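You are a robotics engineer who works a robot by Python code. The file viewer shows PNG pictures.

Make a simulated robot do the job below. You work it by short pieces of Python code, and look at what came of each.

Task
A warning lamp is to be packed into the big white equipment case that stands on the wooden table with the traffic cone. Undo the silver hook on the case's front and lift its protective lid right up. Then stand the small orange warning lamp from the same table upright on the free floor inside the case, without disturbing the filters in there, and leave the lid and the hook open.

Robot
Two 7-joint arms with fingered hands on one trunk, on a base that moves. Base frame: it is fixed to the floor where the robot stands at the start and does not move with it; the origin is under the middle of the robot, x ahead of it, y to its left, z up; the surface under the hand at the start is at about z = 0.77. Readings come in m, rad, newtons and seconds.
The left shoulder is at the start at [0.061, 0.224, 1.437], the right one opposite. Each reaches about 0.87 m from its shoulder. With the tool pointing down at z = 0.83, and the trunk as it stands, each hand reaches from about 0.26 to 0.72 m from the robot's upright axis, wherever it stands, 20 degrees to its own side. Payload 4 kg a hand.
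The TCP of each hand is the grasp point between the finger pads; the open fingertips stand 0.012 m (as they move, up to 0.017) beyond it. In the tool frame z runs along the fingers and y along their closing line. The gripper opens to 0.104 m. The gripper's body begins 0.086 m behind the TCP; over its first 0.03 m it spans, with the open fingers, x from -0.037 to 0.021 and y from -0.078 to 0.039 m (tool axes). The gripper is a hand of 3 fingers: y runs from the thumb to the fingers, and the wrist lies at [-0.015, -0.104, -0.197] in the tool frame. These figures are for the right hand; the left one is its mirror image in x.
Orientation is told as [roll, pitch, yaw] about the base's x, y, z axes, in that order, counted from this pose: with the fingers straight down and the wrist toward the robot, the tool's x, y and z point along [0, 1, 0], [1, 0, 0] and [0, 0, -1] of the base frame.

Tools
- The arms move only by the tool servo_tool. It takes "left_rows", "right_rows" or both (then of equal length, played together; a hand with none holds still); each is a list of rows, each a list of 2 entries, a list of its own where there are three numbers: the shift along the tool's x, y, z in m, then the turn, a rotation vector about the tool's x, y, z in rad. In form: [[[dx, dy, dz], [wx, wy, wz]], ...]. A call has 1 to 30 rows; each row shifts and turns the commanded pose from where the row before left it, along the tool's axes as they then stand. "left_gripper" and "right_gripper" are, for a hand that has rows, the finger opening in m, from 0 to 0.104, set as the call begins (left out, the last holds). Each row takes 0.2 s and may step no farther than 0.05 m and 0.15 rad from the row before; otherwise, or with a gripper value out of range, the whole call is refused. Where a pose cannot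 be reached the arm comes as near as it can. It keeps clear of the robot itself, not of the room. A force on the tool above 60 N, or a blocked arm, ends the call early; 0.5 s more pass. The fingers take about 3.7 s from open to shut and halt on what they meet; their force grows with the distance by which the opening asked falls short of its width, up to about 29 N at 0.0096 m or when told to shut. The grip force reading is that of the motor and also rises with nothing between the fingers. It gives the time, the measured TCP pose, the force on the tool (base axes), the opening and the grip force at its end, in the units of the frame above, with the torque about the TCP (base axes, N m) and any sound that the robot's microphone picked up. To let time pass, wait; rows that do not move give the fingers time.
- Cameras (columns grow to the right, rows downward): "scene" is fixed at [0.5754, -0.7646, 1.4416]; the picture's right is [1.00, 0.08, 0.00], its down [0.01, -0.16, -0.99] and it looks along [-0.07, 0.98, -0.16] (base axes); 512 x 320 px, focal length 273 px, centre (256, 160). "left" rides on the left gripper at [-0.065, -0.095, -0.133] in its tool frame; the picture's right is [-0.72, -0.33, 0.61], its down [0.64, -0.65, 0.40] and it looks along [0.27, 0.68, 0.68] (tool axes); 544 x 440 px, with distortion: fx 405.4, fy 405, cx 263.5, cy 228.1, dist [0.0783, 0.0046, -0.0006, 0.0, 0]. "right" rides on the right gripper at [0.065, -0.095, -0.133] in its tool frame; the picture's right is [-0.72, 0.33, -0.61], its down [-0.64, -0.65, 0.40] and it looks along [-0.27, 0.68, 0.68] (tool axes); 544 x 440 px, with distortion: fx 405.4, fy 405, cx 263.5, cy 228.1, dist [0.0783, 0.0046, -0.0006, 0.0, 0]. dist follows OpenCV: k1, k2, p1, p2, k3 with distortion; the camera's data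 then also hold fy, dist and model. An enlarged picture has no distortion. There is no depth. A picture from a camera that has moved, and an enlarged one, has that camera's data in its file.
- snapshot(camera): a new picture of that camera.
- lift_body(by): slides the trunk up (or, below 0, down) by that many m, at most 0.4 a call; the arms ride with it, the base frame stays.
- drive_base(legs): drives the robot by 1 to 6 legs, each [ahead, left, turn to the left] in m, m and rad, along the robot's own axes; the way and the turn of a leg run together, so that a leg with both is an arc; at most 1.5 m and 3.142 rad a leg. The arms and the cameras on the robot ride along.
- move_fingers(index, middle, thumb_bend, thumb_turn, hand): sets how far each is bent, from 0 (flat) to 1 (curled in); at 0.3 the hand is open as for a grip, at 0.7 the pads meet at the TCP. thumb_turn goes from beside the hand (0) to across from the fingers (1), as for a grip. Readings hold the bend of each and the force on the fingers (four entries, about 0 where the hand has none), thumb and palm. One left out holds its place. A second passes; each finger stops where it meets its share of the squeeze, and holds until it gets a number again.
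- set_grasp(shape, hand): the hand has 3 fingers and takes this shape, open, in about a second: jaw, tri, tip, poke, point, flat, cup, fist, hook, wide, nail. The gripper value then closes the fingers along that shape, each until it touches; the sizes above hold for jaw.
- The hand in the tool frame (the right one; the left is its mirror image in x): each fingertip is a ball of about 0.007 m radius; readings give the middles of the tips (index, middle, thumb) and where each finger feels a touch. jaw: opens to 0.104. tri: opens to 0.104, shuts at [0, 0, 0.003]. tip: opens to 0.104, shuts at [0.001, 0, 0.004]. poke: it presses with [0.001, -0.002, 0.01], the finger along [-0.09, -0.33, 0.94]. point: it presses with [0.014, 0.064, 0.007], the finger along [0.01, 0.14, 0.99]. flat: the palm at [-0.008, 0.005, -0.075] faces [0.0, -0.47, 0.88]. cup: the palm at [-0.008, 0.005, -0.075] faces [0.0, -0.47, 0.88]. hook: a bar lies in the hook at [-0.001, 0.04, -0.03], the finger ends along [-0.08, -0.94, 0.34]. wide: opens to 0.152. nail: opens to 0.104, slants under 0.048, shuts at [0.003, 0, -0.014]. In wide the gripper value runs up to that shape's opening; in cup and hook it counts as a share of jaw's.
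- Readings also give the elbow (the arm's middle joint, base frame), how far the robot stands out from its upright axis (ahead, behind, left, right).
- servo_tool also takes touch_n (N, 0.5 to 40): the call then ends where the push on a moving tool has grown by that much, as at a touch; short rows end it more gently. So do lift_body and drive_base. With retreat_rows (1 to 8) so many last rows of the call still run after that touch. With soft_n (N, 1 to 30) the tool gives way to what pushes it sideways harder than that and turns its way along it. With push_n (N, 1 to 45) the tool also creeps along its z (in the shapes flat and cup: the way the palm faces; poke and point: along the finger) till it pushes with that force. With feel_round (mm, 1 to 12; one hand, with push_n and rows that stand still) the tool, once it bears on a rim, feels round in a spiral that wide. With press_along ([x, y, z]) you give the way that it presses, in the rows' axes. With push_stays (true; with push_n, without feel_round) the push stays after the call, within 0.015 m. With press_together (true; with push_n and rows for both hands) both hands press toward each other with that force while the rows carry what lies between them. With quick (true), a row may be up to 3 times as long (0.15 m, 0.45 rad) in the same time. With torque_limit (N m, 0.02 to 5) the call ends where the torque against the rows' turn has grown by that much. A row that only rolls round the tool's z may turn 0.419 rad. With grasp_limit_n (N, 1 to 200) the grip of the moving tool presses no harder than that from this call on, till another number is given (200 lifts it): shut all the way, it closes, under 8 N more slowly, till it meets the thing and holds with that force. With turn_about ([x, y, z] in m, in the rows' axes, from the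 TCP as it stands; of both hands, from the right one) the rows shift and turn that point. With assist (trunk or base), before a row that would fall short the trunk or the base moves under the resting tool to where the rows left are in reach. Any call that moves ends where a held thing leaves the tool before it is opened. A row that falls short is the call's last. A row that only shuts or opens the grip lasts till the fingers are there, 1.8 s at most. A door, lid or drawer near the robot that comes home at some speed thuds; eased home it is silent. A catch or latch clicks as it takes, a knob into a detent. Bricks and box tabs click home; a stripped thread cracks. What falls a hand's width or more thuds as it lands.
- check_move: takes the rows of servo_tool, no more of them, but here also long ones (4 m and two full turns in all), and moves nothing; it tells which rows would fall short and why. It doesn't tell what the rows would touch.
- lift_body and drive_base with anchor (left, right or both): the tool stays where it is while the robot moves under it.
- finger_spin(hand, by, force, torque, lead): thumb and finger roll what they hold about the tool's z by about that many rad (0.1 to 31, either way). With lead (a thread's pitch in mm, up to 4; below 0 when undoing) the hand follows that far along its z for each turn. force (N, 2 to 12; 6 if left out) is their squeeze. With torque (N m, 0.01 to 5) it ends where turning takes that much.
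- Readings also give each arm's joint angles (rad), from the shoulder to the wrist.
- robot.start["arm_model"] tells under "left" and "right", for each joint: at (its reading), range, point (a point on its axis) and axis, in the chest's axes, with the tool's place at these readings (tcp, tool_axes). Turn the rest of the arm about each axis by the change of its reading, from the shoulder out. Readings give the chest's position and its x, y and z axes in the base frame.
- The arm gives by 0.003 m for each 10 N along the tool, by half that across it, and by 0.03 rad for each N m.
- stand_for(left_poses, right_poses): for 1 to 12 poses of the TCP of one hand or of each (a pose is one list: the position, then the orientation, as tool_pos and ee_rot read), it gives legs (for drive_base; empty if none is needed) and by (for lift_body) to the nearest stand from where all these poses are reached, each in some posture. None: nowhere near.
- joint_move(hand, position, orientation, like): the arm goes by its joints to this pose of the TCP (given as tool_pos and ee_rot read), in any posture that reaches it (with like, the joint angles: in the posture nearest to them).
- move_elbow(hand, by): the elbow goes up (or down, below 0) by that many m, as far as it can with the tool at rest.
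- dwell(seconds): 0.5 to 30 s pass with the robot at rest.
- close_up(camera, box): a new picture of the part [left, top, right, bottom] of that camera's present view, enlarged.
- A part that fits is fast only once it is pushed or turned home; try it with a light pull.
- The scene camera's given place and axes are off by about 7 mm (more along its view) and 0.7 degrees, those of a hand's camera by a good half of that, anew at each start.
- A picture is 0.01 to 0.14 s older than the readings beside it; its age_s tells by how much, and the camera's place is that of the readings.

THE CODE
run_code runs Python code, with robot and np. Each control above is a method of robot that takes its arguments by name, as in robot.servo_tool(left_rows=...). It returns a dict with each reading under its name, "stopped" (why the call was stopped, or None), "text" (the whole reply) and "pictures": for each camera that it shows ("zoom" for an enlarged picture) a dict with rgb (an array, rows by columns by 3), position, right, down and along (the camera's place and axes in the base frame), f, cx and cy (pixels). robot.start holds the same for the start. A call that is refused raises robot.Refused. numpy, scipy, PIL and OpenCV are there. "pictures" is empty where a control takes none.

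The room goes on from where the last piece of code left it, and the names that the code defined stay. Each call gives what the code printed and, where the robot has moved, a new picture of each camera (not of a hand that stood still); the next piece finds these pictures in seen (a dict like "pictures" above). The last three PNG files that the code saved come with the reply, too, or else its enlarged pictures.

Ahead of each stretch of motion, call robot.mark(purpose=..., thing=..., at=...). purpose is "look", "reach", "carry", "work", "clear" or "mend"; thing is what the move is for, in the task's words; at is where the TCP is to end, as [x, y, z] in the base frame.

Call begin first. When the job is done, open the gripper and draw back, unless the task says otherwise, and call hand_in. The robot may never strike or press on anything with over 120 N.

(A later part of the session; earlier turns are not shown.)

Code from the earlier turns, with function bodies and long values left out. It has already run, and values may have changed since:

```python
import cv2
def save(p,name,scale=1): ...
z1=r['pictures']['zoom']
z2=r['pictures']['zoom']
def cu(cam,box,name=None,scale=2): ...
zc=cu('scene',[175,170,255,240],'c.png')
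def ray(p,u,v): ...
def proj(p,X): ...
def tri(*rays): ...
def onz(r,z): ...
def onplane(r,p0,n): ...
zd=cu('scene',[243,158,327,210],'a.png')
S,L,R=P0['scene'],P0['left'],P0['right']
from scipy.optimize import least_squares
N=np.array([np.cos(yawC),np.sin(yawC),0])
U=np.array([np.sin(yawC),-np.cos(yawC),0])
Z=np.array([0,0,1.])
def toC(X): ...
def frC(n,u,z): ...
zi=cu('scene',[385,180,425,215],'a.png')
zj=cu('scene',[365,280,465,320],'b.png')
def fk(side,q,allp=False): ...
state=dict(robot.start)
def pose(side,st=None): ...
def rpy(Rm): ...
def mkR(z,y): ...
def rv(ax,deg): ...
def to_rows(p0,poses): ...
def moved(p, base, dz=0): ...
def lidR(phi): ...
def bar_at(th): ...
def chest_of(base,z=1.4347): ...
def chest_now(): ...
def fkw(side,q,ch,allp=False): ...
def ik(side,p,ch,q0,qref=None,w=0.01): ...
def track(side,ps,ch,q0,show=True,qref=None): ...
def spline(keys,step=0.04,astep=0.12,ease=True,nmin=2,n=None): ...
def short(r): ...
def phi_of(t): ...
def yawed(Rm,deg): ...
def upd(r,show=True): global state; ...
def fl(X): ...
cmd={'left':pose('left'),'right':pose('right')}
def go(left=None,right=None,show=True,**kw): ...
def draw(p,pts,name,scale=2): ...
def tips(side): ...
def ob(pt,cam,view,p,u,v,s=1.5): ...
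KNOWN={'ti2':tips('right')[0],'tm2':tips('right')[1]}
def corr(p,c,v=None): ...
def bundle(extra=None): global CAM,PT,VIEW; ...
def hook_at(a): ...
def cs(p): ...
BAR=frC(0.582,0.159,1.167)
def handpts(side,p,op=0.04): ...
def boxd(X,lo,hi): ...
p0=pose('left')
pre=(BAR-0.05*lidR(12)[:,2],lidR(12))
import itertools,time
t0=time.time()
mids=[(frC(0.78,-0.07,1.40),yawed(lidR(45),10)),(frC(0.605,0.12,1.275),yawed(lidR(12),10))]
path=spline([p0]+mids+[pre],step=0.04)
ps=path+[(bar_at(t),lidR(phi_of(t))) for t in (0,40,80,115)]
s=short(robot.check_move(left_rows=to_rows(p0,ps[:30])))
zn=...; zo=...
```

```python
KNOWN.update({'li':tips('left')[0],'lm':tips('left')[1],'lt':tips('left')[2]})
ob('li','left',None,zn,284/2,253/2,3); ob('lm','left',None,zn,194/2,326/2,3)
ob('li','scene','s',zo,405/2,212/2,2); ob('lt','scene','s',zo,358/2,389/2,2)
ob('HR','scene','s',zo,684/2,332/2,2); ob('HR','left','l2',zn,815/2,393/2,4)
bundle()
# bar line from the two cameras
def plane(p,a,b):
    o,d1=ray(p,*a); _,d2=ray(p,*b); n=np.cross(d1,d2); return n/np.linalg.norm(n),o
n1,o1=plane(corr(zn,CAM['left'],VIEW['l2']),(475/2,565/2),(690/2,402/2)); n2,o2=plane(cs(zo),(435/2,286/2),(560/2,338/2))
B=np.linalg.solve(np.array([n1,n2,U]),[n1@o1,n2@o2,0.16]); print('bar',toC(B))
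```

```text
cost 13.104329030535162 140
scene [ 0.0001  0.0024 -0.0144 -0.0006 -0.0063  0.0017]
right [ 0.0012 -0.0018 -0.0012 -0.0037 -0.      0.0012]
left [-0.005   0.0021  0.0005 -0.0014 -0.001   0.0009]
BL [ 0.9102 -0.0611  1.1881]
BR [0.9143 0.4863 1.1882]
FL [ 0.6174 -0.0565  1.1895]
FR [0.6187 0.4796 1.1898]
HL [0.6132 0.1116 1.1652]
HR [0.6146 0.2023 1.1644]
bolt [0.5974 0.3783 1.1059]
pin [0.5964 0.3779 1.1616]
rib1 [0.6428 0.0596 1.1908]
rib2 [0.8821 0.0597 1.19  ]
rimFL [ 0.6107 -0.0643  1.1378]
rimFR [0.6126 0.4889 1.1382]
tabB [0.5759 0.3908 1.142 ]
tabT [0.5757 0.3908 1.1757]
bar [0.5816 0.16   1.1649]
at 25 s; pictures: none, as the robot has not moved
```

```python
BAR=frC(0.5816,0.158,1.165); HINGE=frC(0.916,0.158,1.140)
OFF=0.008
def lid_pose(t):
    Rm=lidR(phi_of(t)); return bar_at(t)+OFF*Rm[:,2],Rm
def phi_of(t): return float(np.interp(t,[0,45,75,100,110,125],[12,12,25,44,52,62]))
path=spline([cmd['left'],lid_pose(0)],n=5)
r=go(left=path,left_gripper=0.028)
if r['stopped'] is None and np.linalg.norm(state['left_contact_force'])<3:
    r=go(left=[lid_pose(0)],left_gripper=0.0,grasp_limit_n=200)
    print(state['left_fingertips'])
zo=cu('scene',[235,165,315,215],'b.png')
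print(short(robot.check_move(left_rows=to_rows(cmd['left'],[lid_pose(t) for t in range(5,126,5)]))))
```

```text
stopped: None t 26.5 base [0.1222, -0.0531, -0.0] chest [0.1283, -0.0548, 1.4277]
left C [0.5895 0.1581 1.1654] F [-0.2 -0.1  0.5] T [-0.01 -0.03  0.01] open 0.0257 gf 0.1 ff [0.1, 0.0, 0.0, 0.0, 0.0, 0.1] q [-0.05  0.7  -0.9   2.05 -1.63 -1.65  1.66] elb [ 0.37 -0.17  1.17]
right C [0.3299 0.4703 1.0281] F [-0.1  0.4 -0.4] T [-0.05  0.02  0.01] open 0.0354 gf 0.1 ff [0.0, 0.0, 0.1, 0.1, 0.0, 0.0] q [ 0.2   1.12 -1.    2.27 -2.86  0.83  0.24] elb [-0.11  0.6   1.27]
   left joints allow a turn about the tool's z of : [1.571, -2.094]
left err [0.     0.0001 0.0021] [ 0.003 -0.    -0.001]
stopped: None t 28.2 base [0.1222, -0.053, -0.0] chest [0.1295, -0.0528, 1.4278]
left C [0.5925 0.1567 1.1622] F [5.5 1.6 0.1] T [-0.06  0.01  0.  ] open 0.0001 gf 29.1 ff [20.3, 5.4, 0.0, 0.0, 25.4, 0.0] q [-0.04  0.7  -0.9   2.05 -1.62 -1.65  1.67] elb [ 0.37 -0.17  1.17]
right C [0.3315 0.4705 1.0282] F [ 0.3  0.2 -1.5] T [-0.01  0.   -0.01] open 0.0354 gf 0.1 ff [0.1, 0.1, 0.0, 0.0, 0.0, 0.0] q [ 0.2   1.12 -1.    2.27 -2.86  0.83  0.24] elb [-0.11  0.6   1.28]
   left_mean force : [1.11, 0.61, 0.51]
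   left_touch : [[-0.0048, 0.0013, -0.0029], [0.008, 0.0, -0.0029], [-0.0005, -0.0021, -0.0052]]
   right_mean force : [-0.03, -0.01, 0.02]
   left joints allow a turn about the tool's z of : [1.571, -2.094]
left err [ 0.003  -0.0013 -0.0011] [ 0.001  0.001 -0.   ]
[[-0.006, 0.0028, 0.0039], [0.0098, -0.0002, 0.0006], [0.0008, -0.005, 0.0013]]
left hand would fall short: row 24, 25 (row 24: the arm is stretched; short by 0.022 m and 0.052 rad; no clear posture reaches the last pose from here; it does with the base 0.2 m ahead and 0.0 to the left; with assist the robot looks for a place from which the rows are in reach)
at 28 s; pictures: scene, left, b.png
```

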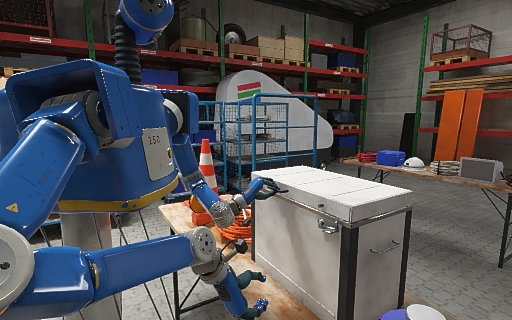

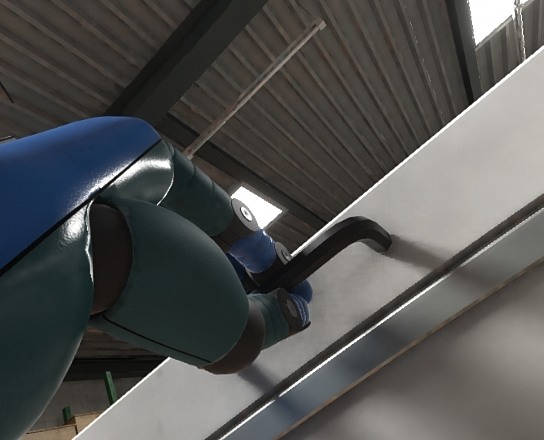

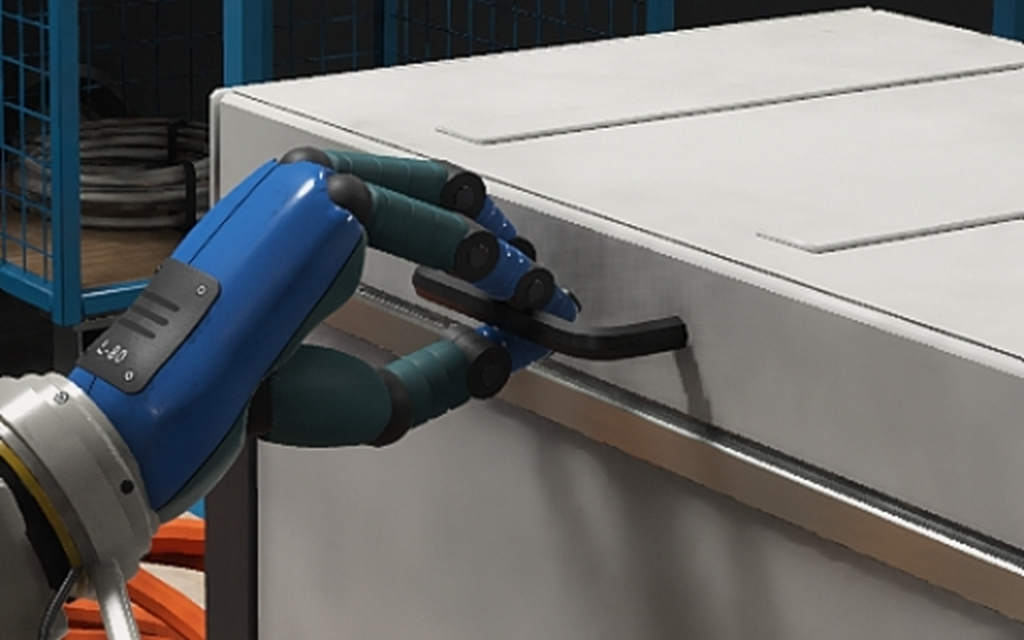

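```python
OFF=0.012
robot.mark(purpose='work',thing='protective lid',at=fl(lid_pose(100)[0]))
r=go(left=[lid_pose(t) for t in (1,3,6,10,14,18,22,26,30,34,37.5,40)])
print(state['left_fingertips'])
zp=cu('scene',[235,105,425,225],'b.png')
zq=cu('scene',[385,180,425,215],'a.png')
```

```text
stopped: None t 31.0 base [0.1222, -0.0531, -0.0] chest [0.1319, -0.0531, 1.4288]
left C [0.6915 0.1572 1.3712] F [ 2.2  0.7 -4.7] T [0.02 0.02 0.  ] open 0.0001 gf 29.1 ff [5.0, 0.0, 0.0, 0.1, 0.1, 0.1] q [ 0.19  0.91 -0.48  2.4  -1.06 -1.49  1.26] elb [ 0.47 -0.17  1.23]
right C [0.3314 0.4694 1.0287] F [ 0.9 -0.2  0.3] T [0.   0.   0.02] open 0.0354 gf 0.1 ff [0.0, 0.0, 0.0, 0.1, 0.1, 0.1] q [ 0.2   1.12 -1.    2.27 -2.86  0.83  0.24] elb [-0.11  0.6   1.28]
   left_touch : [[-0.0078, 0.0042, -0.0137], None, None]
   left joints allow a turn about the tool's z of : [0.698, -2.618]
left err [ 0.0038 -0.0008 -0.0004] [ 0.002  0.001 -0.003]
[[-0.0063, 0.0028, 0.0034], [0.0103, -0.0006, 0.0006], [0.0005, -0.0041, 0.0008]]
at 31 s; pictures: scene, left, b.png, a.png
```

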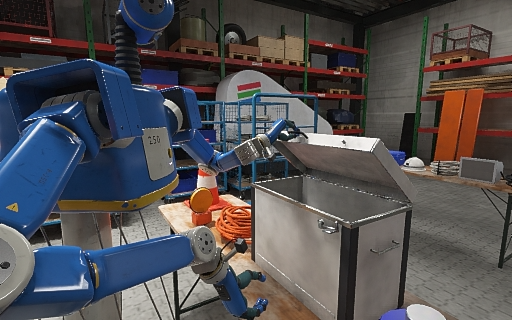

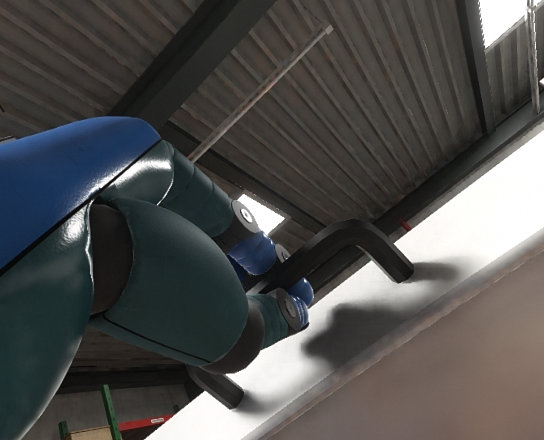

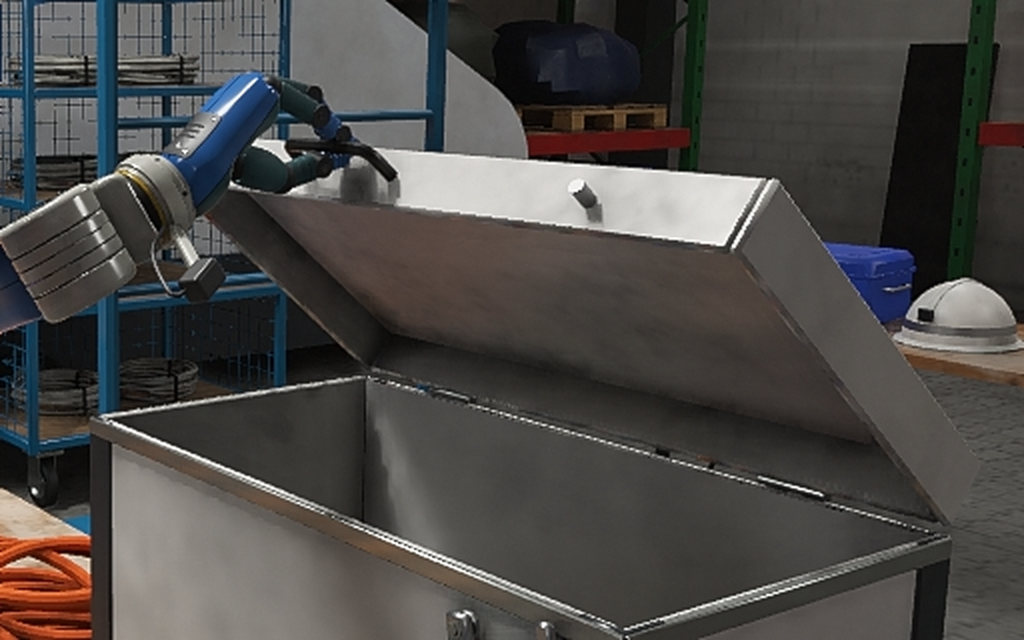

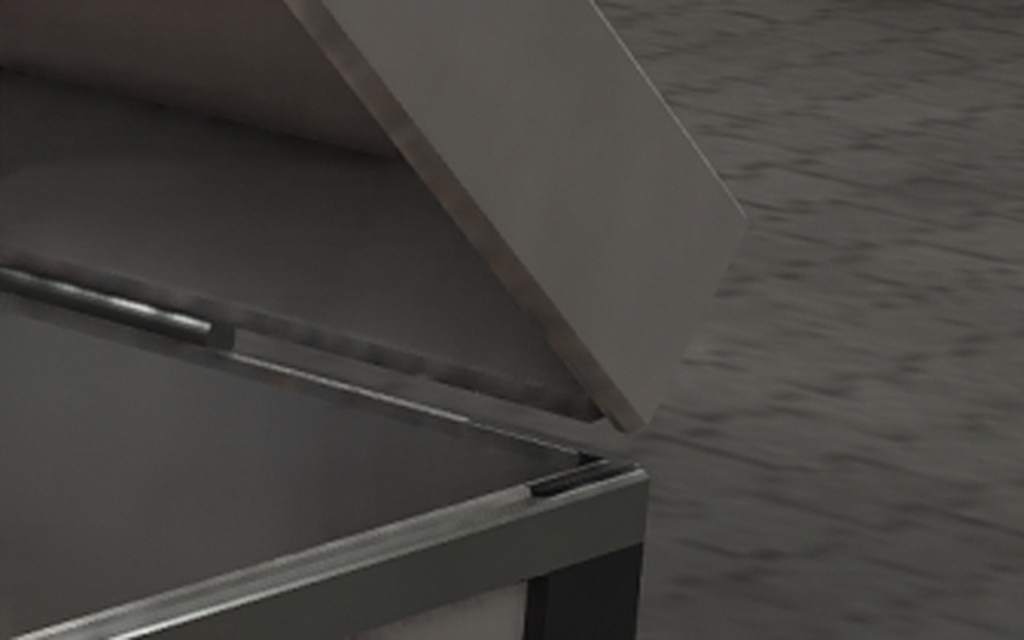

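```python
def side(p,u,v,uu=0.486): return toC(onplane(ray(cs(p),u,v),uu*U,U))[[0,2]]
A=np.array([side(zi,324,102.5),side(zi,317,224),side(z2,429,140),side(z2,425,238)])
B=np.array([side(zq,374,111),side(zq,322.5,214),side(zp,389,90.5),side(zp,368,126)])
print(A,B)
def fit(A,B):
    def f(x):
        c,s=np.cos(x[2]),np.sin(x[2]); return ((A-x[:2])@np.array([[c,s],[-s,c]]).T+x[:2]-B).ravel()
    s=least_squares(f,[0.92,1.14,0.7]); return s.x[:2],np.degrees(s.x[2]),s.fun
print(fit(A,B))
print('hinge barrel end',toC(onplane(ray(cs(zq),110,168),0.925*N,N)))
print('handle foot',side(zp,393/2,177/2,0.2023),'bar',side(zp,362/2,149/2,0.2023))
```

```text
[[0.9145 1.1877]
 [0.9175 1.1409]
 [0.6147 1.188 ]
 [0.6157 1.1429]] [[0.9492 1.1792]
 [0.9205 1.1442]
 [0.718  1.3721]
 [0.6864 1.336 ]]
(array([0.9218, 1.1375]), np.float64(39.44620286850203), array([-0.0011,  0.0017,  0.    , -0.0013, -0.0014, -0.0005,  0.0025,
        0.0001]))
hinge barrel end [0.925  0.3992 1.138 ]
handle foot [0.7002 1.355 ] bar [0.6714 1.3755]
at 31 s; pictures: none, as the robot has not moved
```

```python
HINGE=frC(0.922,0.158,1.1375); OFF=0.015
ps=[lid_pose(t) for t in (42,45,49,53,57,61,65,69,73,77,81,84.5,87)]
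print(short(robot.check_move(left_rows=to_rows(cmd['left'],ps+[lid_pose(t) for t in range(90,121,5)]))))
r=go(left=ps)
zp=cu('scene',[275,70,475,225],'b.png')
```

```text
left hand would fall short: row 19, 20 (row 19: the arm is stretched; short by 0.007 m and 0.017 rad; no clear posture reaches the last pose from here; it does with the base 0.1 m ahead and 0.0 to the left; with assist the robot looks for a place from which the rows are in reach)
stopped: None t 34.3 base [0.1222, -0.0531, -0.0] chest [0.1334, -0.0502, 1.4297]
left C [0.949  0.1574 1.4676] F [ -0.4  -1.4 -15.7] T [-0.02  0.17 -0.01] open 0.0001 gf 28.9 ff [4.3, 0.0, 0.0, 0.1, 38.4, 0.0] q [ 0.75  1.   -0.22  1.65 -0.15 -1.13  1.  ] elb [ 0.57 -0.09  1.34]
right C [0.333  0.4697 1.0283] F [-0.5  0.2 -0.4] T [-0.01  0.01  0.03] open 0.0354 gf 0.0 ff [0.0, 0.0, 0.1, 0.1, 0.1, 0.0] q [ 0.2   1.12 -1.    2.28 -2.87  0.83  0.25] elb [-0.12  0.6   1.27]
   left_touch : [[-0.0073, 0.003, -0.0127], None, [0.0001, -0.0038, -0.0044]]
   left joints allow a turn about the tool's z of : [3.665, -2.793]
left err [ 0.005  -0.0006 -0.0029] [-0.001 -0.    -0.001]
at 34 s; pictures: scene, left, b.png
```

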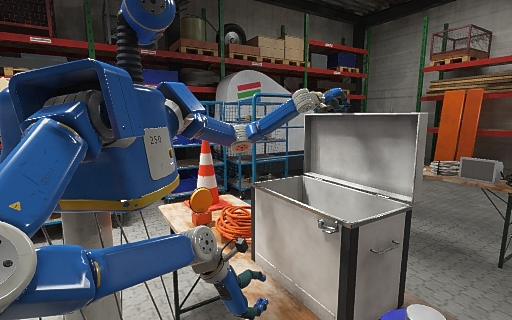

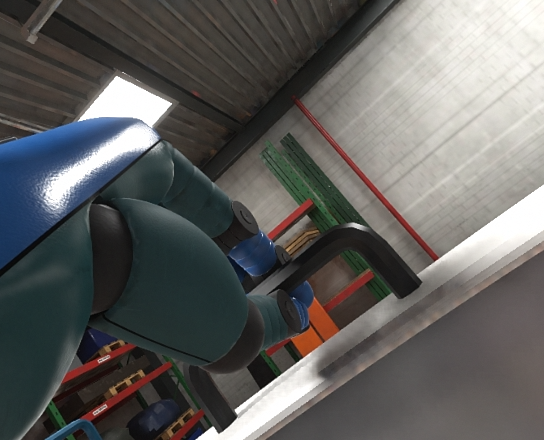

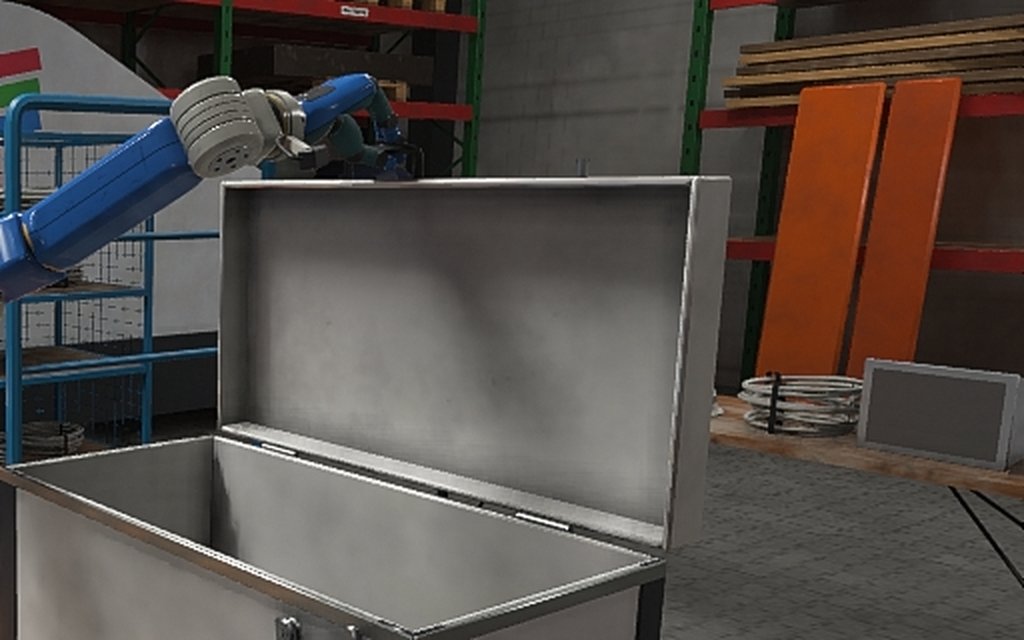

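```python
B2=np.array([side(zp,701/2,538/2),side(zp,669/2,547/2),side(zp,732/2,178/2),side(zp,698/2,177/2)])
print(B2,fit(A,B2))
print('bar',side(zp,417/2,150/2,0.2023))
zn=cu('left',[230,180,480,440]); P,Rm=pose('left')
draw(corr(zn,CAM['left']),[P-0.015*Rm[:,2],P-0.015*Rm[:,2]+0.044*U]+tips('left'),'a.png')
zo=cu('scene',[315,80,365,120]); draw(cs(zo),[P-0.015*Rm[:,2],P-0.015*Rm[:,2]+0.044*U]+tips('left'),'b.png')
print(state['left_fingertips'])
```

```text
[[0.9731 1.1462]
 [0.9248 1.1467]
 [0.9657 1.4452]
 [0.916  1.4459]] (array([0.9227, 1.1382]), np.float64(88.36510237273285), array([-0.0011,  0.0016,  0.0005, -0.0032, -0.002 ,  0.0024,  0.0026,
       -0.0007]))
bar [0.935  1.4742]
[[-0.0055, 0.0001, 0.0038], [0.0096, -0.0016, -0.0003], [0.0016, -0.004, 0.0012]]
at 34 s; pictures: a.png, b.png
```

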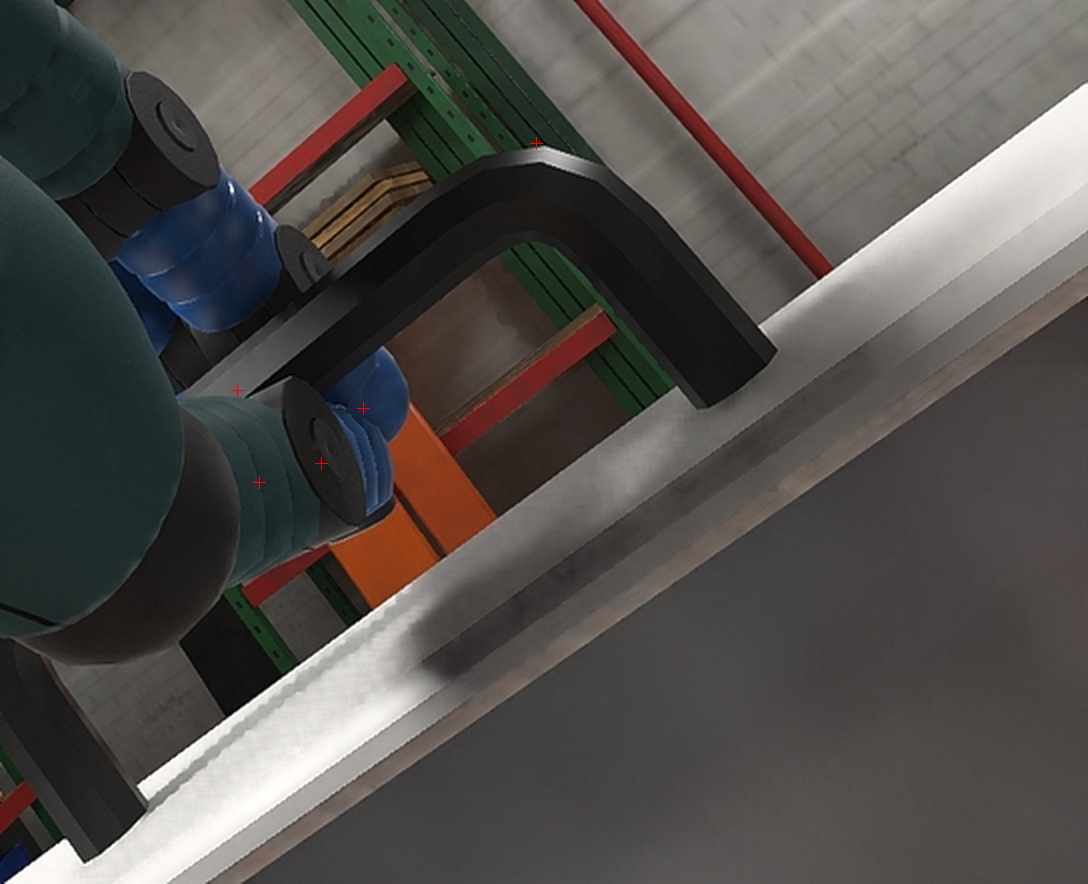

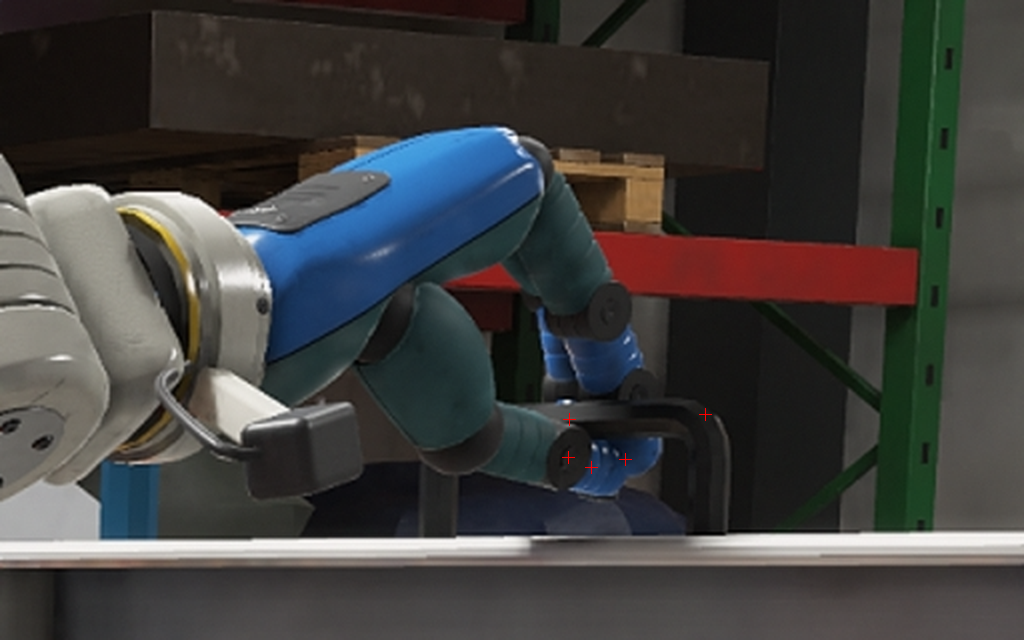

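```python
def lid_pose2(t):
    P,Rm=lid_pose(t); d=bar_at(t)-HINGE; return P-0.005*d/np.linalg.norm(d),Rm
r=go(left=[lid_pose2(t) for t in (88.5,90,91.5)])
if np.linalg.norm(state['left_contact_force'])<8:
    r=go(left=[lid_pose2(t) for t in np.arange(93,112,1.5)],touch_n=5)
zp=cu('scene',[275,70,475,225],'b.png')
zo=cu('scene',[325,80,385,125],'a.png')
```

```text
stopped: None t 35.5 base [0.1222, -0.0531, -0.0] chest [0.131, -0.051, 1.4294]
left C [0.9726 0.1568 1.4647] F [ 0.4 -0.7 -6.8] T [0.   0.05 0.01] open 0.0001 gf 29.2 ff [6.0, 0.0, 0.1, 0.1, 0.0, 0.0] q [ 0.82  0.98 -0.23  1.52 -0.1  -1.09  0.96] elb [ 0.57 -0.08  1.35]
right C [0.3321 0.4691 1.0281] F [-0.4  0.5  0.3] T [-0.   -0.05  0.01] open 0.0354 gf 0.0 ff [0.0, 0.0, 0.0, 0.1, 0.0, 0.1] q [ 0.2   1.12 -1.    2.27 -2.87  0.83  0.25] elb [-0.11  0.6   1.28]
   left_touch : [[-0.0078, 0.0038, -0.0126], None, None]
   left joints allow a turn about the tool's z of : [2.443, -2.094]
left err [ 0.0028 -0.0012  0.0017] [-0.003  0.006 -0.001]
stopped: stopped in row 9 (left hand): the force on the tool changed by as much as was asked; the commanded pose now lies on the row's line, as far along as the tool got t 39.0 base [0.1222, -0.053, -0.0] chest [0.1312, -0.0499, 1.43]
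left C [1.0342 0.1579 1.4472] F [-2.  -0.5 -7.2] T [-0.    0.11 -0.02] open 0.0001 gf 29.9 ff [2.5, 0.1, 0.0, 0.1, 0.4, 0.0] q [ 1.02  0.93 -0.29  1.13  0.06 -0.98  0.81] elb [ 0.59 -0.03  1.38]
right C [0.3326 0.4689 1.0283] F [-0.7  0.4  0.2] T [-0.02  0.05  0.  ] open 0.0354 gf 0.1 ff [0.0, 0.0, 0.1, 0.0, 0.0, 0.1] q [ 0.2   1.12 -1.    2.27 -2.87  0.83  0.24] elb [-0.11  0.6   1.27]
   left_touch : [[-0.0079, 0.003, -0.0147], None, [-0.0002, -0.007, -0.0174]]
   left joints allow a turn about the tool's z of : [1.396, -1.047]
   stopped in row 9 (left hand) : the force on the tool changed by as much as was asked; the commanded pose now lies on the row's line, as far along as the tool got
left err [-0.0424 -0.0001  0.0182] [-0.002  0.105 -0.002]
at 39 s; pictures: scene, left, b.png, a.png
```

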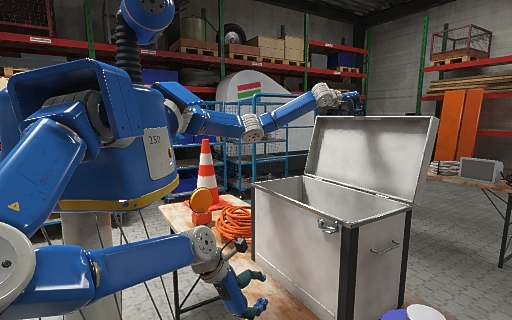

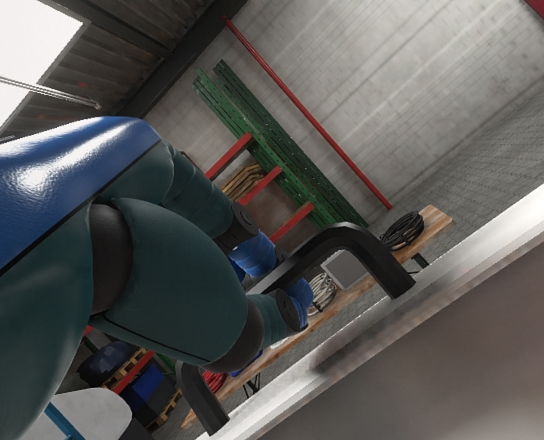

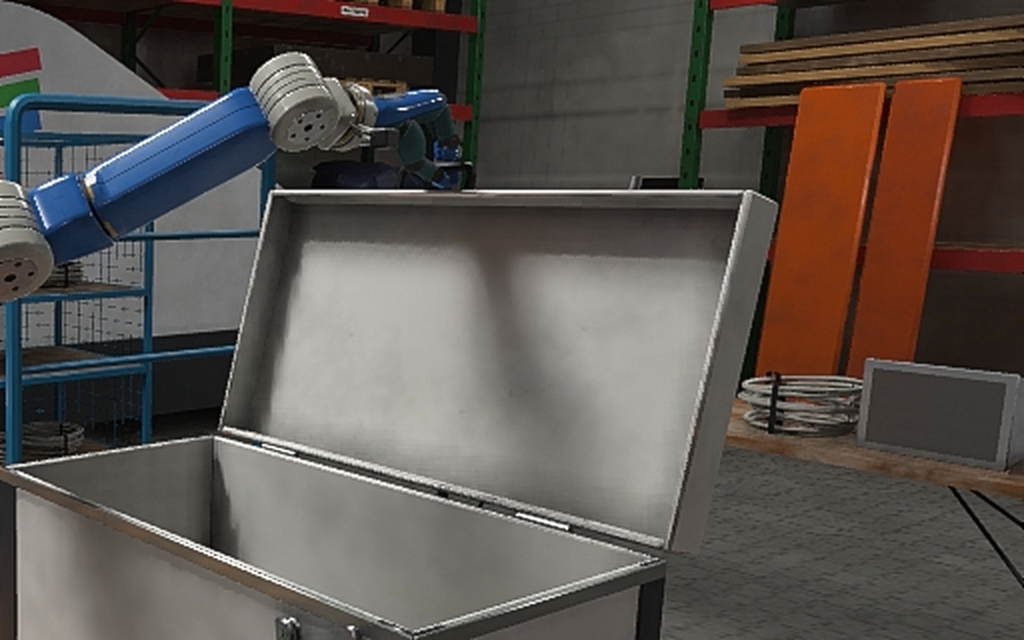

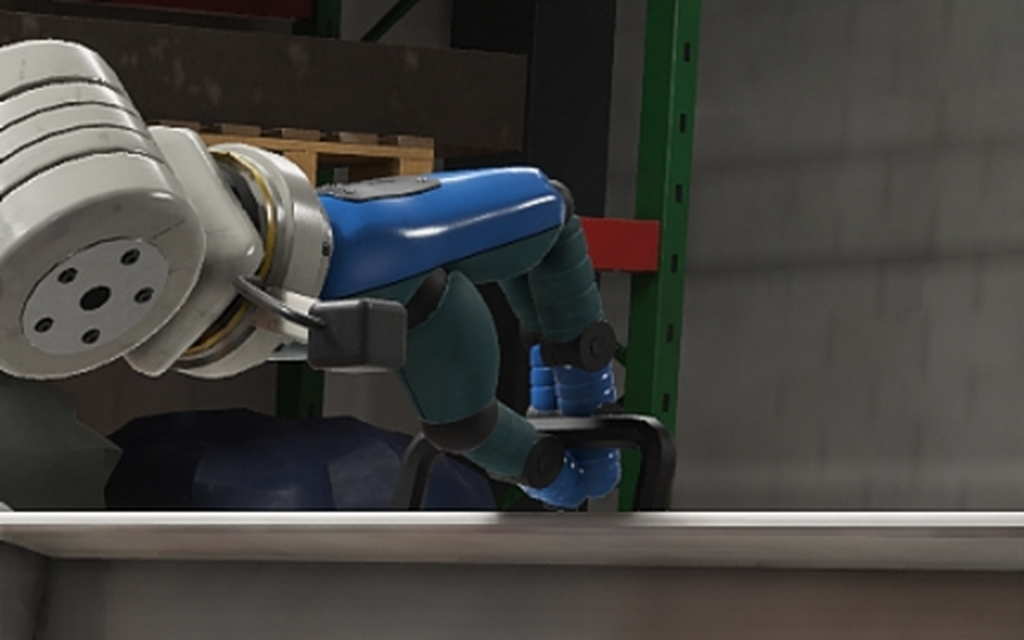

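```python
B3=np.array([side(zp,700/2,553/2),side(zp,671/2,547/2),side(zp,778/2,205/2),side(zp,752/2,191/2)])
print(B3,fit(A,B3))
d=B3[3]-B3[1]; print(np.degrees(np.arctan2(d[1],-d[0])))
d=B2[3]-B2[1]; print(np.degrees(np.arctan2(d[1],-d[0])))
print(state['left_fingertips'],state['left_ee_rot'])
for i in range(3):
    r=robot.snapshot(camera='scene'); print({k:v for k,v in r.items() if 'force' in k})
zq=cu('scene',[385,180,425,215],'a.png')
```

```text
[[0.9739 1.1329]
 [0.9278 1.1462]
 [1.0422 1.423 ]
 [0.9983 1.4348]] (array([0.9227, 1.1377]), np.float64(103.38932173195832), array([-0.0006,  0.0012, -0.0008, -0.0042,  0.0008,  0.0027,  0.0006,
        0.0003]))
103.72442021860695
88.32288522307933
[[-0.0066, 0.0012, 0.0028], [0.0096, -0.0016, -0.0003], [0.0008, -0.0053, 0.0016]] [-0.002, -0.757, 0.628]
{}
{}
{}
at 39 s; pictures: a.png
```

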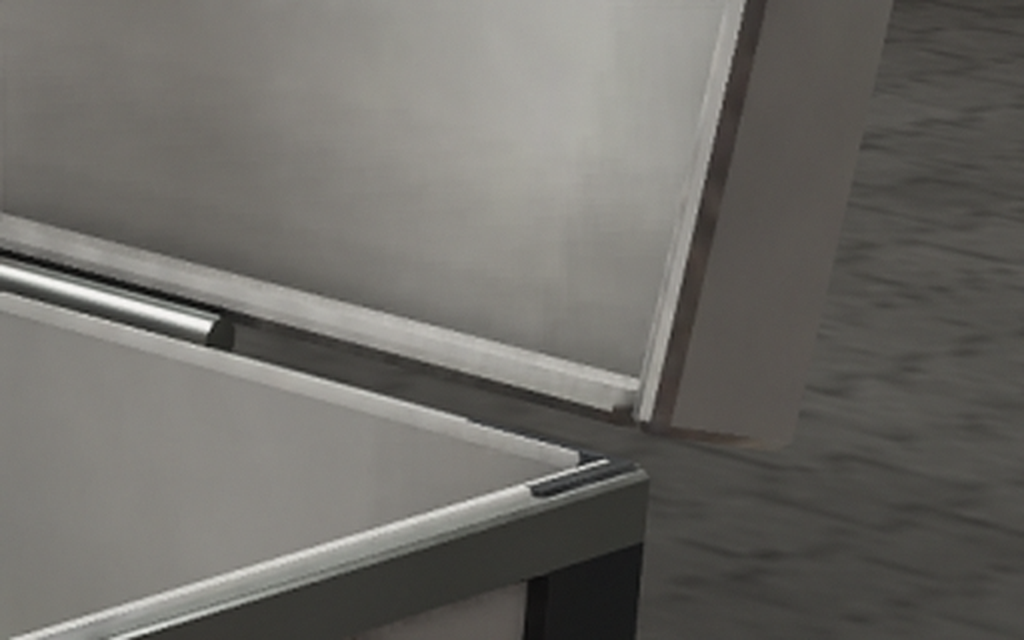

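```python
print('case foot FL',toC(onplane(ray(cs(z1),108.5,207),-0.062*U,U)),'BR foot',toC(onplane(ray(cs(zj),393/2,487/2),0.487*U,U)))
for zt in (0.77,0.76):
  for nm,uv in dict(lb_front=(345,515),lb_left=(303,492),lb_right=(484,478)).items():
    print(zt,nm,toC(onz(ray(cs(zc),uv[0]/2,uv[1]/2),zt)))
zr=cu('scene',[180,183,225,231],'a.png')
# free part of the left camera's view with the hand open
from matplotlib.path import Path as MP
```

```text
case foot FL [ 0.6103 -0.062   0.7657] BR foot [0.9234 0.487  0.7617]
0.77 lb_front [ 0.5194 -0.569   0.77  ]
0.77 lb_left [ 0.5081 -0.6219  0.77  ]
0.77 lb_right [ 0.6229 -0.5798  0.77  ]
0.76 lb_front [ 0.527 -0.592  0.76 ]
0.76 lb_left [ 0.5155 -0.6456  0.76  ]
0.76 lb_right [ 0.6321 -0.6029  0.76  ]
Traceback (most recent call last):
  File "code32", line 8, in <module>
    from matplotlib.path import Path as MP
ModuleNotFoundError: No module named 'matplotlib'
at 39 s; pictures: a.png
```

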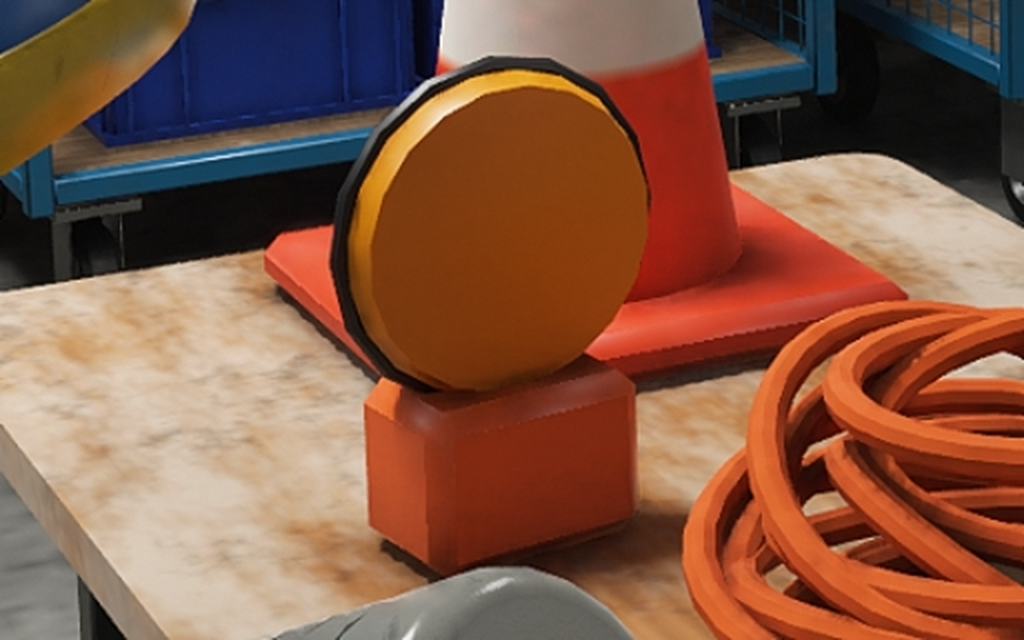

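```python
free=np.array([(0,0),(544,0),(544,440),(385,440),(345,380),(300,365),(262,320),(235,255),(275,215),(235,165),(160,115),(0,130)],np.float32)
PL0,RL0=pose('left',robot.start)
camT=RL0.T@(L['position']-PL0); camR=RL0.T@np.column_stack([L['right'],L['down'],L['along']])
def lcam(p):
    q=dict(L); q['position']=p[0]+p[1]@camT; q['right'],q['down'],q['along']=(p[1]@camR).T; return q
grid=[frC(n,u,0.785) for n in np.linspace(0.635,0.895,5) for u in np.linspace(-0.04,0.465,8)]
def vis(p):
    c=lcam(p); o=c['position']; k=0
    for X in grid:
        if (X-o)@c['along']<0.05: continue
        m=toC(o+(X-o)*(1.138-o[2])/(X[2]-o[2]))
        if not(0.62<m[0]<0.91 and -0.055<m[1]<0.48): continue
        uv=proj(c,X)
        k+=cv2.pointPolygonTest(free,(float(uv[0]),float(uv[1])),False)>0
    return k/len(grid)
ch=chest_now(); qn=np.array(state['left_joint angles']); out=[]
for n,u,z,ph,yw in itertools.product((0.62,0.68,0.74,0.8),(-0.1,-0.03,0.04,0.11,0.18),(1.25,1.32),(90,100,110,120),(0,20,40,60,80)):
    p=(frC(n,u,z),yawed(lidR(ph),yw)); v=vis(p)
    if v>0.7: out.append((v,n,u,z,ph,yw,p))
out.sort(key=lambda a:-(a[0]-0.004*(a[4]-90)))
for o in out[:25]:
    q,e=ik('left',o[6],ch,qn); print(o[:6],np.round(q,2),round(e,3),np.round(toC(fkw('left',q,ch,True)[2][3]),2))
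```

```text
(0.9, 0.68, 0.18, 1.32, 120, 0) [ 0.96  1.19 -0.49  1.73  1.38 -1.96  1.24] 0.0 [ 0.58 -0.11  1.41]
(0.85, 0.68, 0.18, 1.32, 110, 0) [ 0.9   1.18 -0.43  1.87  1.23 -1.96  1.29] 0.0 [ 0.58 -0.12  1.4 ]
(0.875, 0.62, 0.18, 1.32, 120, 20) [ 0.94  1.29 -0.53  1.97  1.53 -1.96  1.8 ] 0.0 [ 0.57 -0.13  1.43]
(0.875, 0.74, 0.18, 1.32, 120, 0) [ 1.02  1.1  -0.5   1.47  1.25 -1.96  1.04] 0.0 [ 0.59 -0.08  1.41]
(0.85, 0.68, 0.11, 1.32, 120, 0) [ 0.74  1.32 -0.28  1.81  1.42 -1.96  1.15] 0.0 [ 0.55 -0.16  1.41]
(0.825, 0.68, 0.18, 1.32, 120, 20) [ 0.98  1.24 -0.55  1.75  1.43 -1.96  1.61] 0.0 [ 0.58 -0.12  1.43]
(0.825, 0.74, 0.11, 1.32, 120, 0) [ 0.85  1.24 -0.35  1.56  1.3  -1.96  0.96] 0.0 [ 0.57 -0.13  1.41]
(0.825, 0.74, 0.18, 1.32, 120, 80) [ 1.14  1.25 -0.76  1.57  1.51 -1.96  2.55] 0.0 [ 0.58 -0.1   1.45]
(0.825, 0.8, 0.18, 1.32, 120, 80) [ 1.21  1.15 -0.79  1.27  1.38 -1.96  2.34] 0.001 [ 0.59 -0.07  1.45]
(0.775, 0.62, 0.18, 1.32, 110, 0) [ 0.9   1.25 -0.46  2.08  1.35 -1.96  1.49] 0.0 [ 0.57 -0.13  1.42]
(0.775, 0.68, 0.11, 1.25, 110, 0) [ 0.46  1.11 -0.08  1.99  1.04 -1.96  1.12] 0.0 [ 0.53 -0.17  1.32]
(0.775, 0.68, 0.11, 1.32, 110, 0) [ 0.65  1.29 -0.17  1.95  1.26 -1.96  1.18] 0.0 [ 0.55 -0.17  1.39]
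(0.775, 0.68, 0.18, 1.32, 110, 20) [ 1.01  1.26 -0.6   1.87  1.31 -1.96  1.68] 0.0 [ 0.58 -0.12  1.43]
(0.775, 0.74, 0.18, 1.32, 110, 0) [ 0.93  1.09 -0.38  1.64  1.08 -1.96  1.08] 0.0 [ 0.58 -0.09  1.39]
(0.8, 0.62, 0.11, 1.32, 120, 20) [ 0.64  1.42 -0.23  2.05  1.56 -1.96  1.68] 0.0 [ 0.54 -0.19  1.42]
(0.8, 0.68, 0.11, 1.25, 120, 0) [ 0.54  1.15 -0.16  1.84  1.22 -1.96  1.1 ] 0.0 [ 0.54 -0.16  1.34]
(0.8, 0.68, 0.18, 1.25, 120, 0) [ 0.75  1.05 -0.36  1.76  1.18 -1.96  1.2 ] 0.0 [ 0.57 -0.11  1.35]
(0.8, 0.68, 0.18, 1.32, 120, 60) [ 1.05  1.3  -0.67  1.8   1.54 -1.96  2.36] 0.0 [ 0.57 -0.13  1.45]
(0.8, 0.68, 0.18, 1.32, 120, 80) [ 1.08  1.32 -0.72  1.81  1.61 -1.96  2.74] 0.001 [ 0.57 -0.13  1.45]
(0.8, 0.74, 0.18, 1.32, 120, 60) [ 1.1   1.23 -0.7   1.55  1.44 -1.96  2.17] 0.0 [ 0.58 -0.1   1.44]
(0.8, 0.8, 0.18, 1.32, 120, 0) [ 1.11  0.97 -0.43  1.15  1.04 -1.96  0.8 ] 0.0 [ 0.59 -0.03  1.41]
(0.8, 0.8, 0.18, 1.32, 120, 60) [ 1.17  1.12 -0.71  1.25  1.29 -1.96  1.96] 0.0 [ 0.59 -0.07  1.44]
(0.75, 0.62, 0.18, 1.32, 110, 40) [ 1.18  1.35 -0.83  2.06  1.53 -1.96  2.25] 0.001 [ 0.57 -0.13  1.47]
(0.75, 0.68, 0.18, 1.25, 110, 0) [ 0.69  1.03 -0.31  1.91  1.01 -1.96  1.23] 0.0 [ 0.56 -0.11  1.33]
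(0.75, 0.68, 0.18, 1.32, 110, 40) [ 1.15  1.31 -0.8   1.85  1.41 -1.96  2.06] 0.0 [ 0.58 -0.12  1.46]
at 39 s; pictures: none, as the robot has not moved
```

```python
def vismap(p):
    global grid
    g0=grid; s=''
    for n in np.linspace(0.895,0.635,6):
        for u in np.linspace(-0.04,0.465,12):
            grid=[frC(n,u,0.785)]; s+='#' if vis(p) else '.'
        s+='\n'
    grid=g0; return s
P,Rm=pose('left')
LAMP=frC(0.57,-0.61,0.765)
Rl=yawed(lidR(90),98)
for n,u,z,ph,yw in [(0.72,0.16,1.30,108,10),(0.70,0.15,1.30,105,10),(0.72,0.16,1.27,100,15),(0.70,0.17,1.32,110,5)]:
    p=(frC(n,u,z),yawed(lidR(ph),yw)); print(n,u,z,ph,yw); print(vismap(p))
    path=spline([(P,Rm),(P-0.04*Rm[:,2],Rm),(frC(0.92,0.16,1.47),lidR(62)),p],step=0.04)
    path2=spline([p,(frC(0.64,-0.25,1.25),yawed(lidR(90),55)),(LAMP+0.30*Z+0.05*U,Rl)],n=10,ease=False)+[(LAMP+0.17*Z,Rl)]
    print(len(path),short(robot.check_move(left_rows=to_rows((P,Rm),path+path2))))
track('left',path[::2]+path2,chest_now(),qn);
```

```text
0.72 0.16 1.3 108 10
##########..
##########..
#########...
########....
.#######....
.######.....

13 every row is in reach
0.7 0.15 1.3 105 10
##########..
#########...
#########...
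########....
.######.....
.######.....

13 every row is in reach
0.72 0.16 1.27 100 15
#########...
########....
########....
.######.....
.#####......
...###......

13 every row is in reach
0.7 0.17 1.32 110 5
############
###########.
##########..
##########..
.########...
.#######....

13 every row is in reach
[ 1.02  0.94 -0.28  1.16  0.07 -1.    0.8 ] 0.0 elb [ 0.59 -0.04  1.39] wr [0.82 0.14 1.53]
[ 1.01  0.98 -0.25  1.35  0.16 -1.21  0.76] 0.0 elb [ 0.59 -0.05  1.39] wr [0.77 0.14 1.57]
[ 1.    1.   -0.2   1.53  0.35 -1.59  0.73] 0.0 elb [ 0.59 -0.06  1.39] wr [0.73 0.15 1.6 ]
[ 0.97  0.97 -0.15  1.64  0.49 -1.88  0.78] 0.0 elb [ 0.59 -0.06  1.38] wr [0.7  0.15 1.6 ]
[ 0.96  1.11 -0.31  1.73  0.84 -1.96  1.04] 0.0 elb [ 0.58 -0.09  1.4 ] wr [0.68 0.15 1.59]
[ 0.93  1.19 -0.41  1.79  1.11 -1.96  1.24] 0.0 elb [ 0.58 -0.11  1.41] wr [0.67 0.16 1.56]
[ 0.9   1.19 -0.43  1.82  1.21 -1.96  1.31] 0.0 elb [ 0.57 -0.12  1.4 ] wr [0.67 0.16 1.54]
[ 0.64  1.41 -0.25  1.99  1.25 -1.92  1.42] 0.0 elb [ 0.54 -0.19  1.42] wr [0.64 0.09 1.53]
[ 0.19  1.45  0.17  2.11  1.18 -1.96  1.46] 0.0 elb [ 0.49 -0.25  1.41] wr [0.62 0.03 1.52]
[-0.26  1.41  0.58  2.18  1.08 -1.96  1.47] 0.0 elb [ 0.44 -0.29  1.39] wr [ 0.6  -0.03  1.51]
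[-0.52  1.26  0.81  2.22  0.92 -1.96  1.42] 0.0 elb [ 0.38 -0.32  1.37] wr [ 0.58 -0.09  1.48]
[-0.67  1.11  0.92  2.2   0.78 -1.91  1.38] 0.0 elb [ 0.33 -0.33  1.34] wr [ 0.57 -0.15  1.46]
[-0.77  0.99  0.96  2.13  0.67 -1.82  1.37] 0.0 elb [ 0.28 -0.33  1.33] wr [ 0.56 -0.21  1.43]
[-0.81  0.9   0.96  2.    0.59 -1.72  1.38] 0.0 elb [ 0.26 -0.33  1.32] wr [ 0.56 -0.27  1.39]
[-0.81  0.86  0.94  1.81  0.53 -1.63  1.39] 0.0 elb [ 0.25 -0.33  1.31] wr [ 0.57 -0.33  1.35]
[-0.77  0.85  0.9   1.56  0.48 -1.53  1.41] 0.0 elb [ 0.25 -0.32  1.3 ] wr [ 0.57 -0.39  1.31]
[-0.67  0.88  0.87  1.22  0.44 -1.4   1.42] 0.0 elb [ 0.28 -0.32  1.29] wr [ 0.57 -0.45  1.26]
[-0.19  1.01  0.72  0.24  0.3  -0.8   1.21] 0.006 elb [ 0.41 -0.27  1.28] wr [ 0.57 -0.5   1.13]
at 39 s; pictures: scene
```

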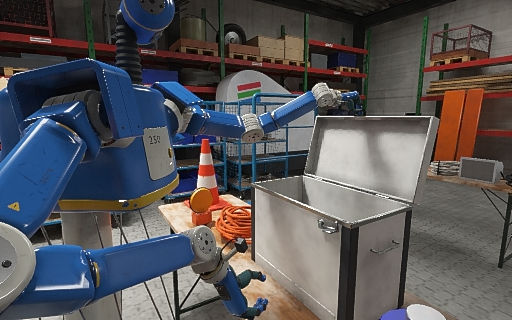

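```python
TH=103.5
def lidd(X):
    Y=HINGE+rv(-U,-TH)@(X-HINGE); return boxd(Y,[0.612,-0.062,1.14],[0.918,0.488,1.19])
P,Rm=pose('left'); cmd['left']=(P,Rm)
Pa=P-0.005*Rm[:,2]
look=(frC(0.70,0.18,1.32),yawed(lidR(112),5))
path=spline([(Pa,Rm),(P-0.045*Rm[:,2],Rm),(frC(0.92,0.16,1.48),lidR(62)),look],step=0.035)
print(len(path),short(robot.check_move(left_rows=to_rows((P,Rm),[(Pa,Rm)]+path))))
cl=[min(lidd(X)-r for X,r in handpts('left',p,min(0.09,0.02+0.028*(0.2*i+0.5)))) for i,p in enumerate(path)]
print(np.round(cl,3)); print([np.round(toC(p[0]),3) for p in path[:5]])
if min(cl)>0:
    robot.mark(purpose='clear',thing='protective lid',at=fl(look[0]))
    r=go(left=[(P-d*Rm[:,2],Rm) for d in (0,0,0.002,0.005)],left_gripper=0.02)
    if np.linalg.norm(state['left_contact_force'])<4 and state['left_opening']>0.015:
        r=go(left=path,left_gripper=0.09)
    zp4=cu('scene',[275,70,475,225],'b.png')
```

```text
15 every row is in reach
[-0.01   0.004  0.026  0.058  0.061  0.071  0.079  0.092  0.108  0.122
  0.136  0.152  0.164  0.173  0.177]
[array([1.025, 0.158, 1.458]), array([1.014, 0.158, 1.471]), array([0.993, 0.158, 1.485]), array([0.961, 0.159, 1.488]), array([0.927, 0.16 , 1.482])]
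at 39 s; pictures: scene
```

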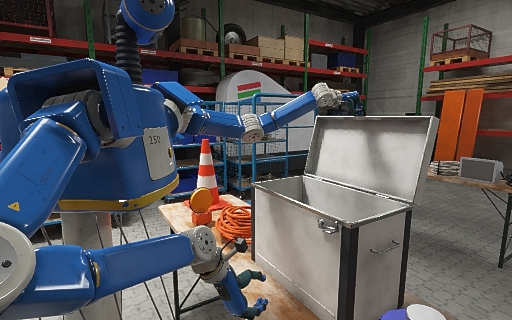

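```python
robot.mark(purpose='clear',thing='protective lid',at=fl(look[0]))
r=go(left=[(P-d*Rm[:,2],Rm) for d in (0,0,0.001,0.003,0.005)]+path,left_gripper=0.022)
zp4=cu('scene',[275,70,475,225],'b.png')
PI=robot.snapshot(camera='left')['pictures']['left']; save(PI,'a.png',2)
```

```text
stopped: None t 44.9 base [0.1222, -0.0531, -0.0] chest [0.1298, -0.0534, 1.4291]
left C [0.6982 0.1819 1.3224] F [-0.1 -0.2  0.2] T [-0.01  0.02 -0.01] open 0.0226 gf 0.1 ff [0.0, 0.0, 0.0, 0.0, 0.1, 0.0] q [ 0.99  1.22 -0.54  1.77  1.28 -1.92  1.33] elb [ 0.58 -0.11  1.42]
right C [0.3289 0.4699 1.0285] F [-0.9 -0.  -0.7] T [-0.01 -0.03  0.01] open 0.0354 gf 0.0 ff [0.0, 0.1, 0.0, 0.0, 0.0, 0.0] q [ 0.2   1.12 -1.    2.27 -2.87  0.83  0.24] elb [-0.11  0.6   1.27]
   left joints allow a turn about the tool's z of : [2.443, -1.745]
left err [-0.0018  0.0019  0.0024] [0.006 0.001 0.   ]
at 45 s; pictures: scene, left, b.png, a.png
```

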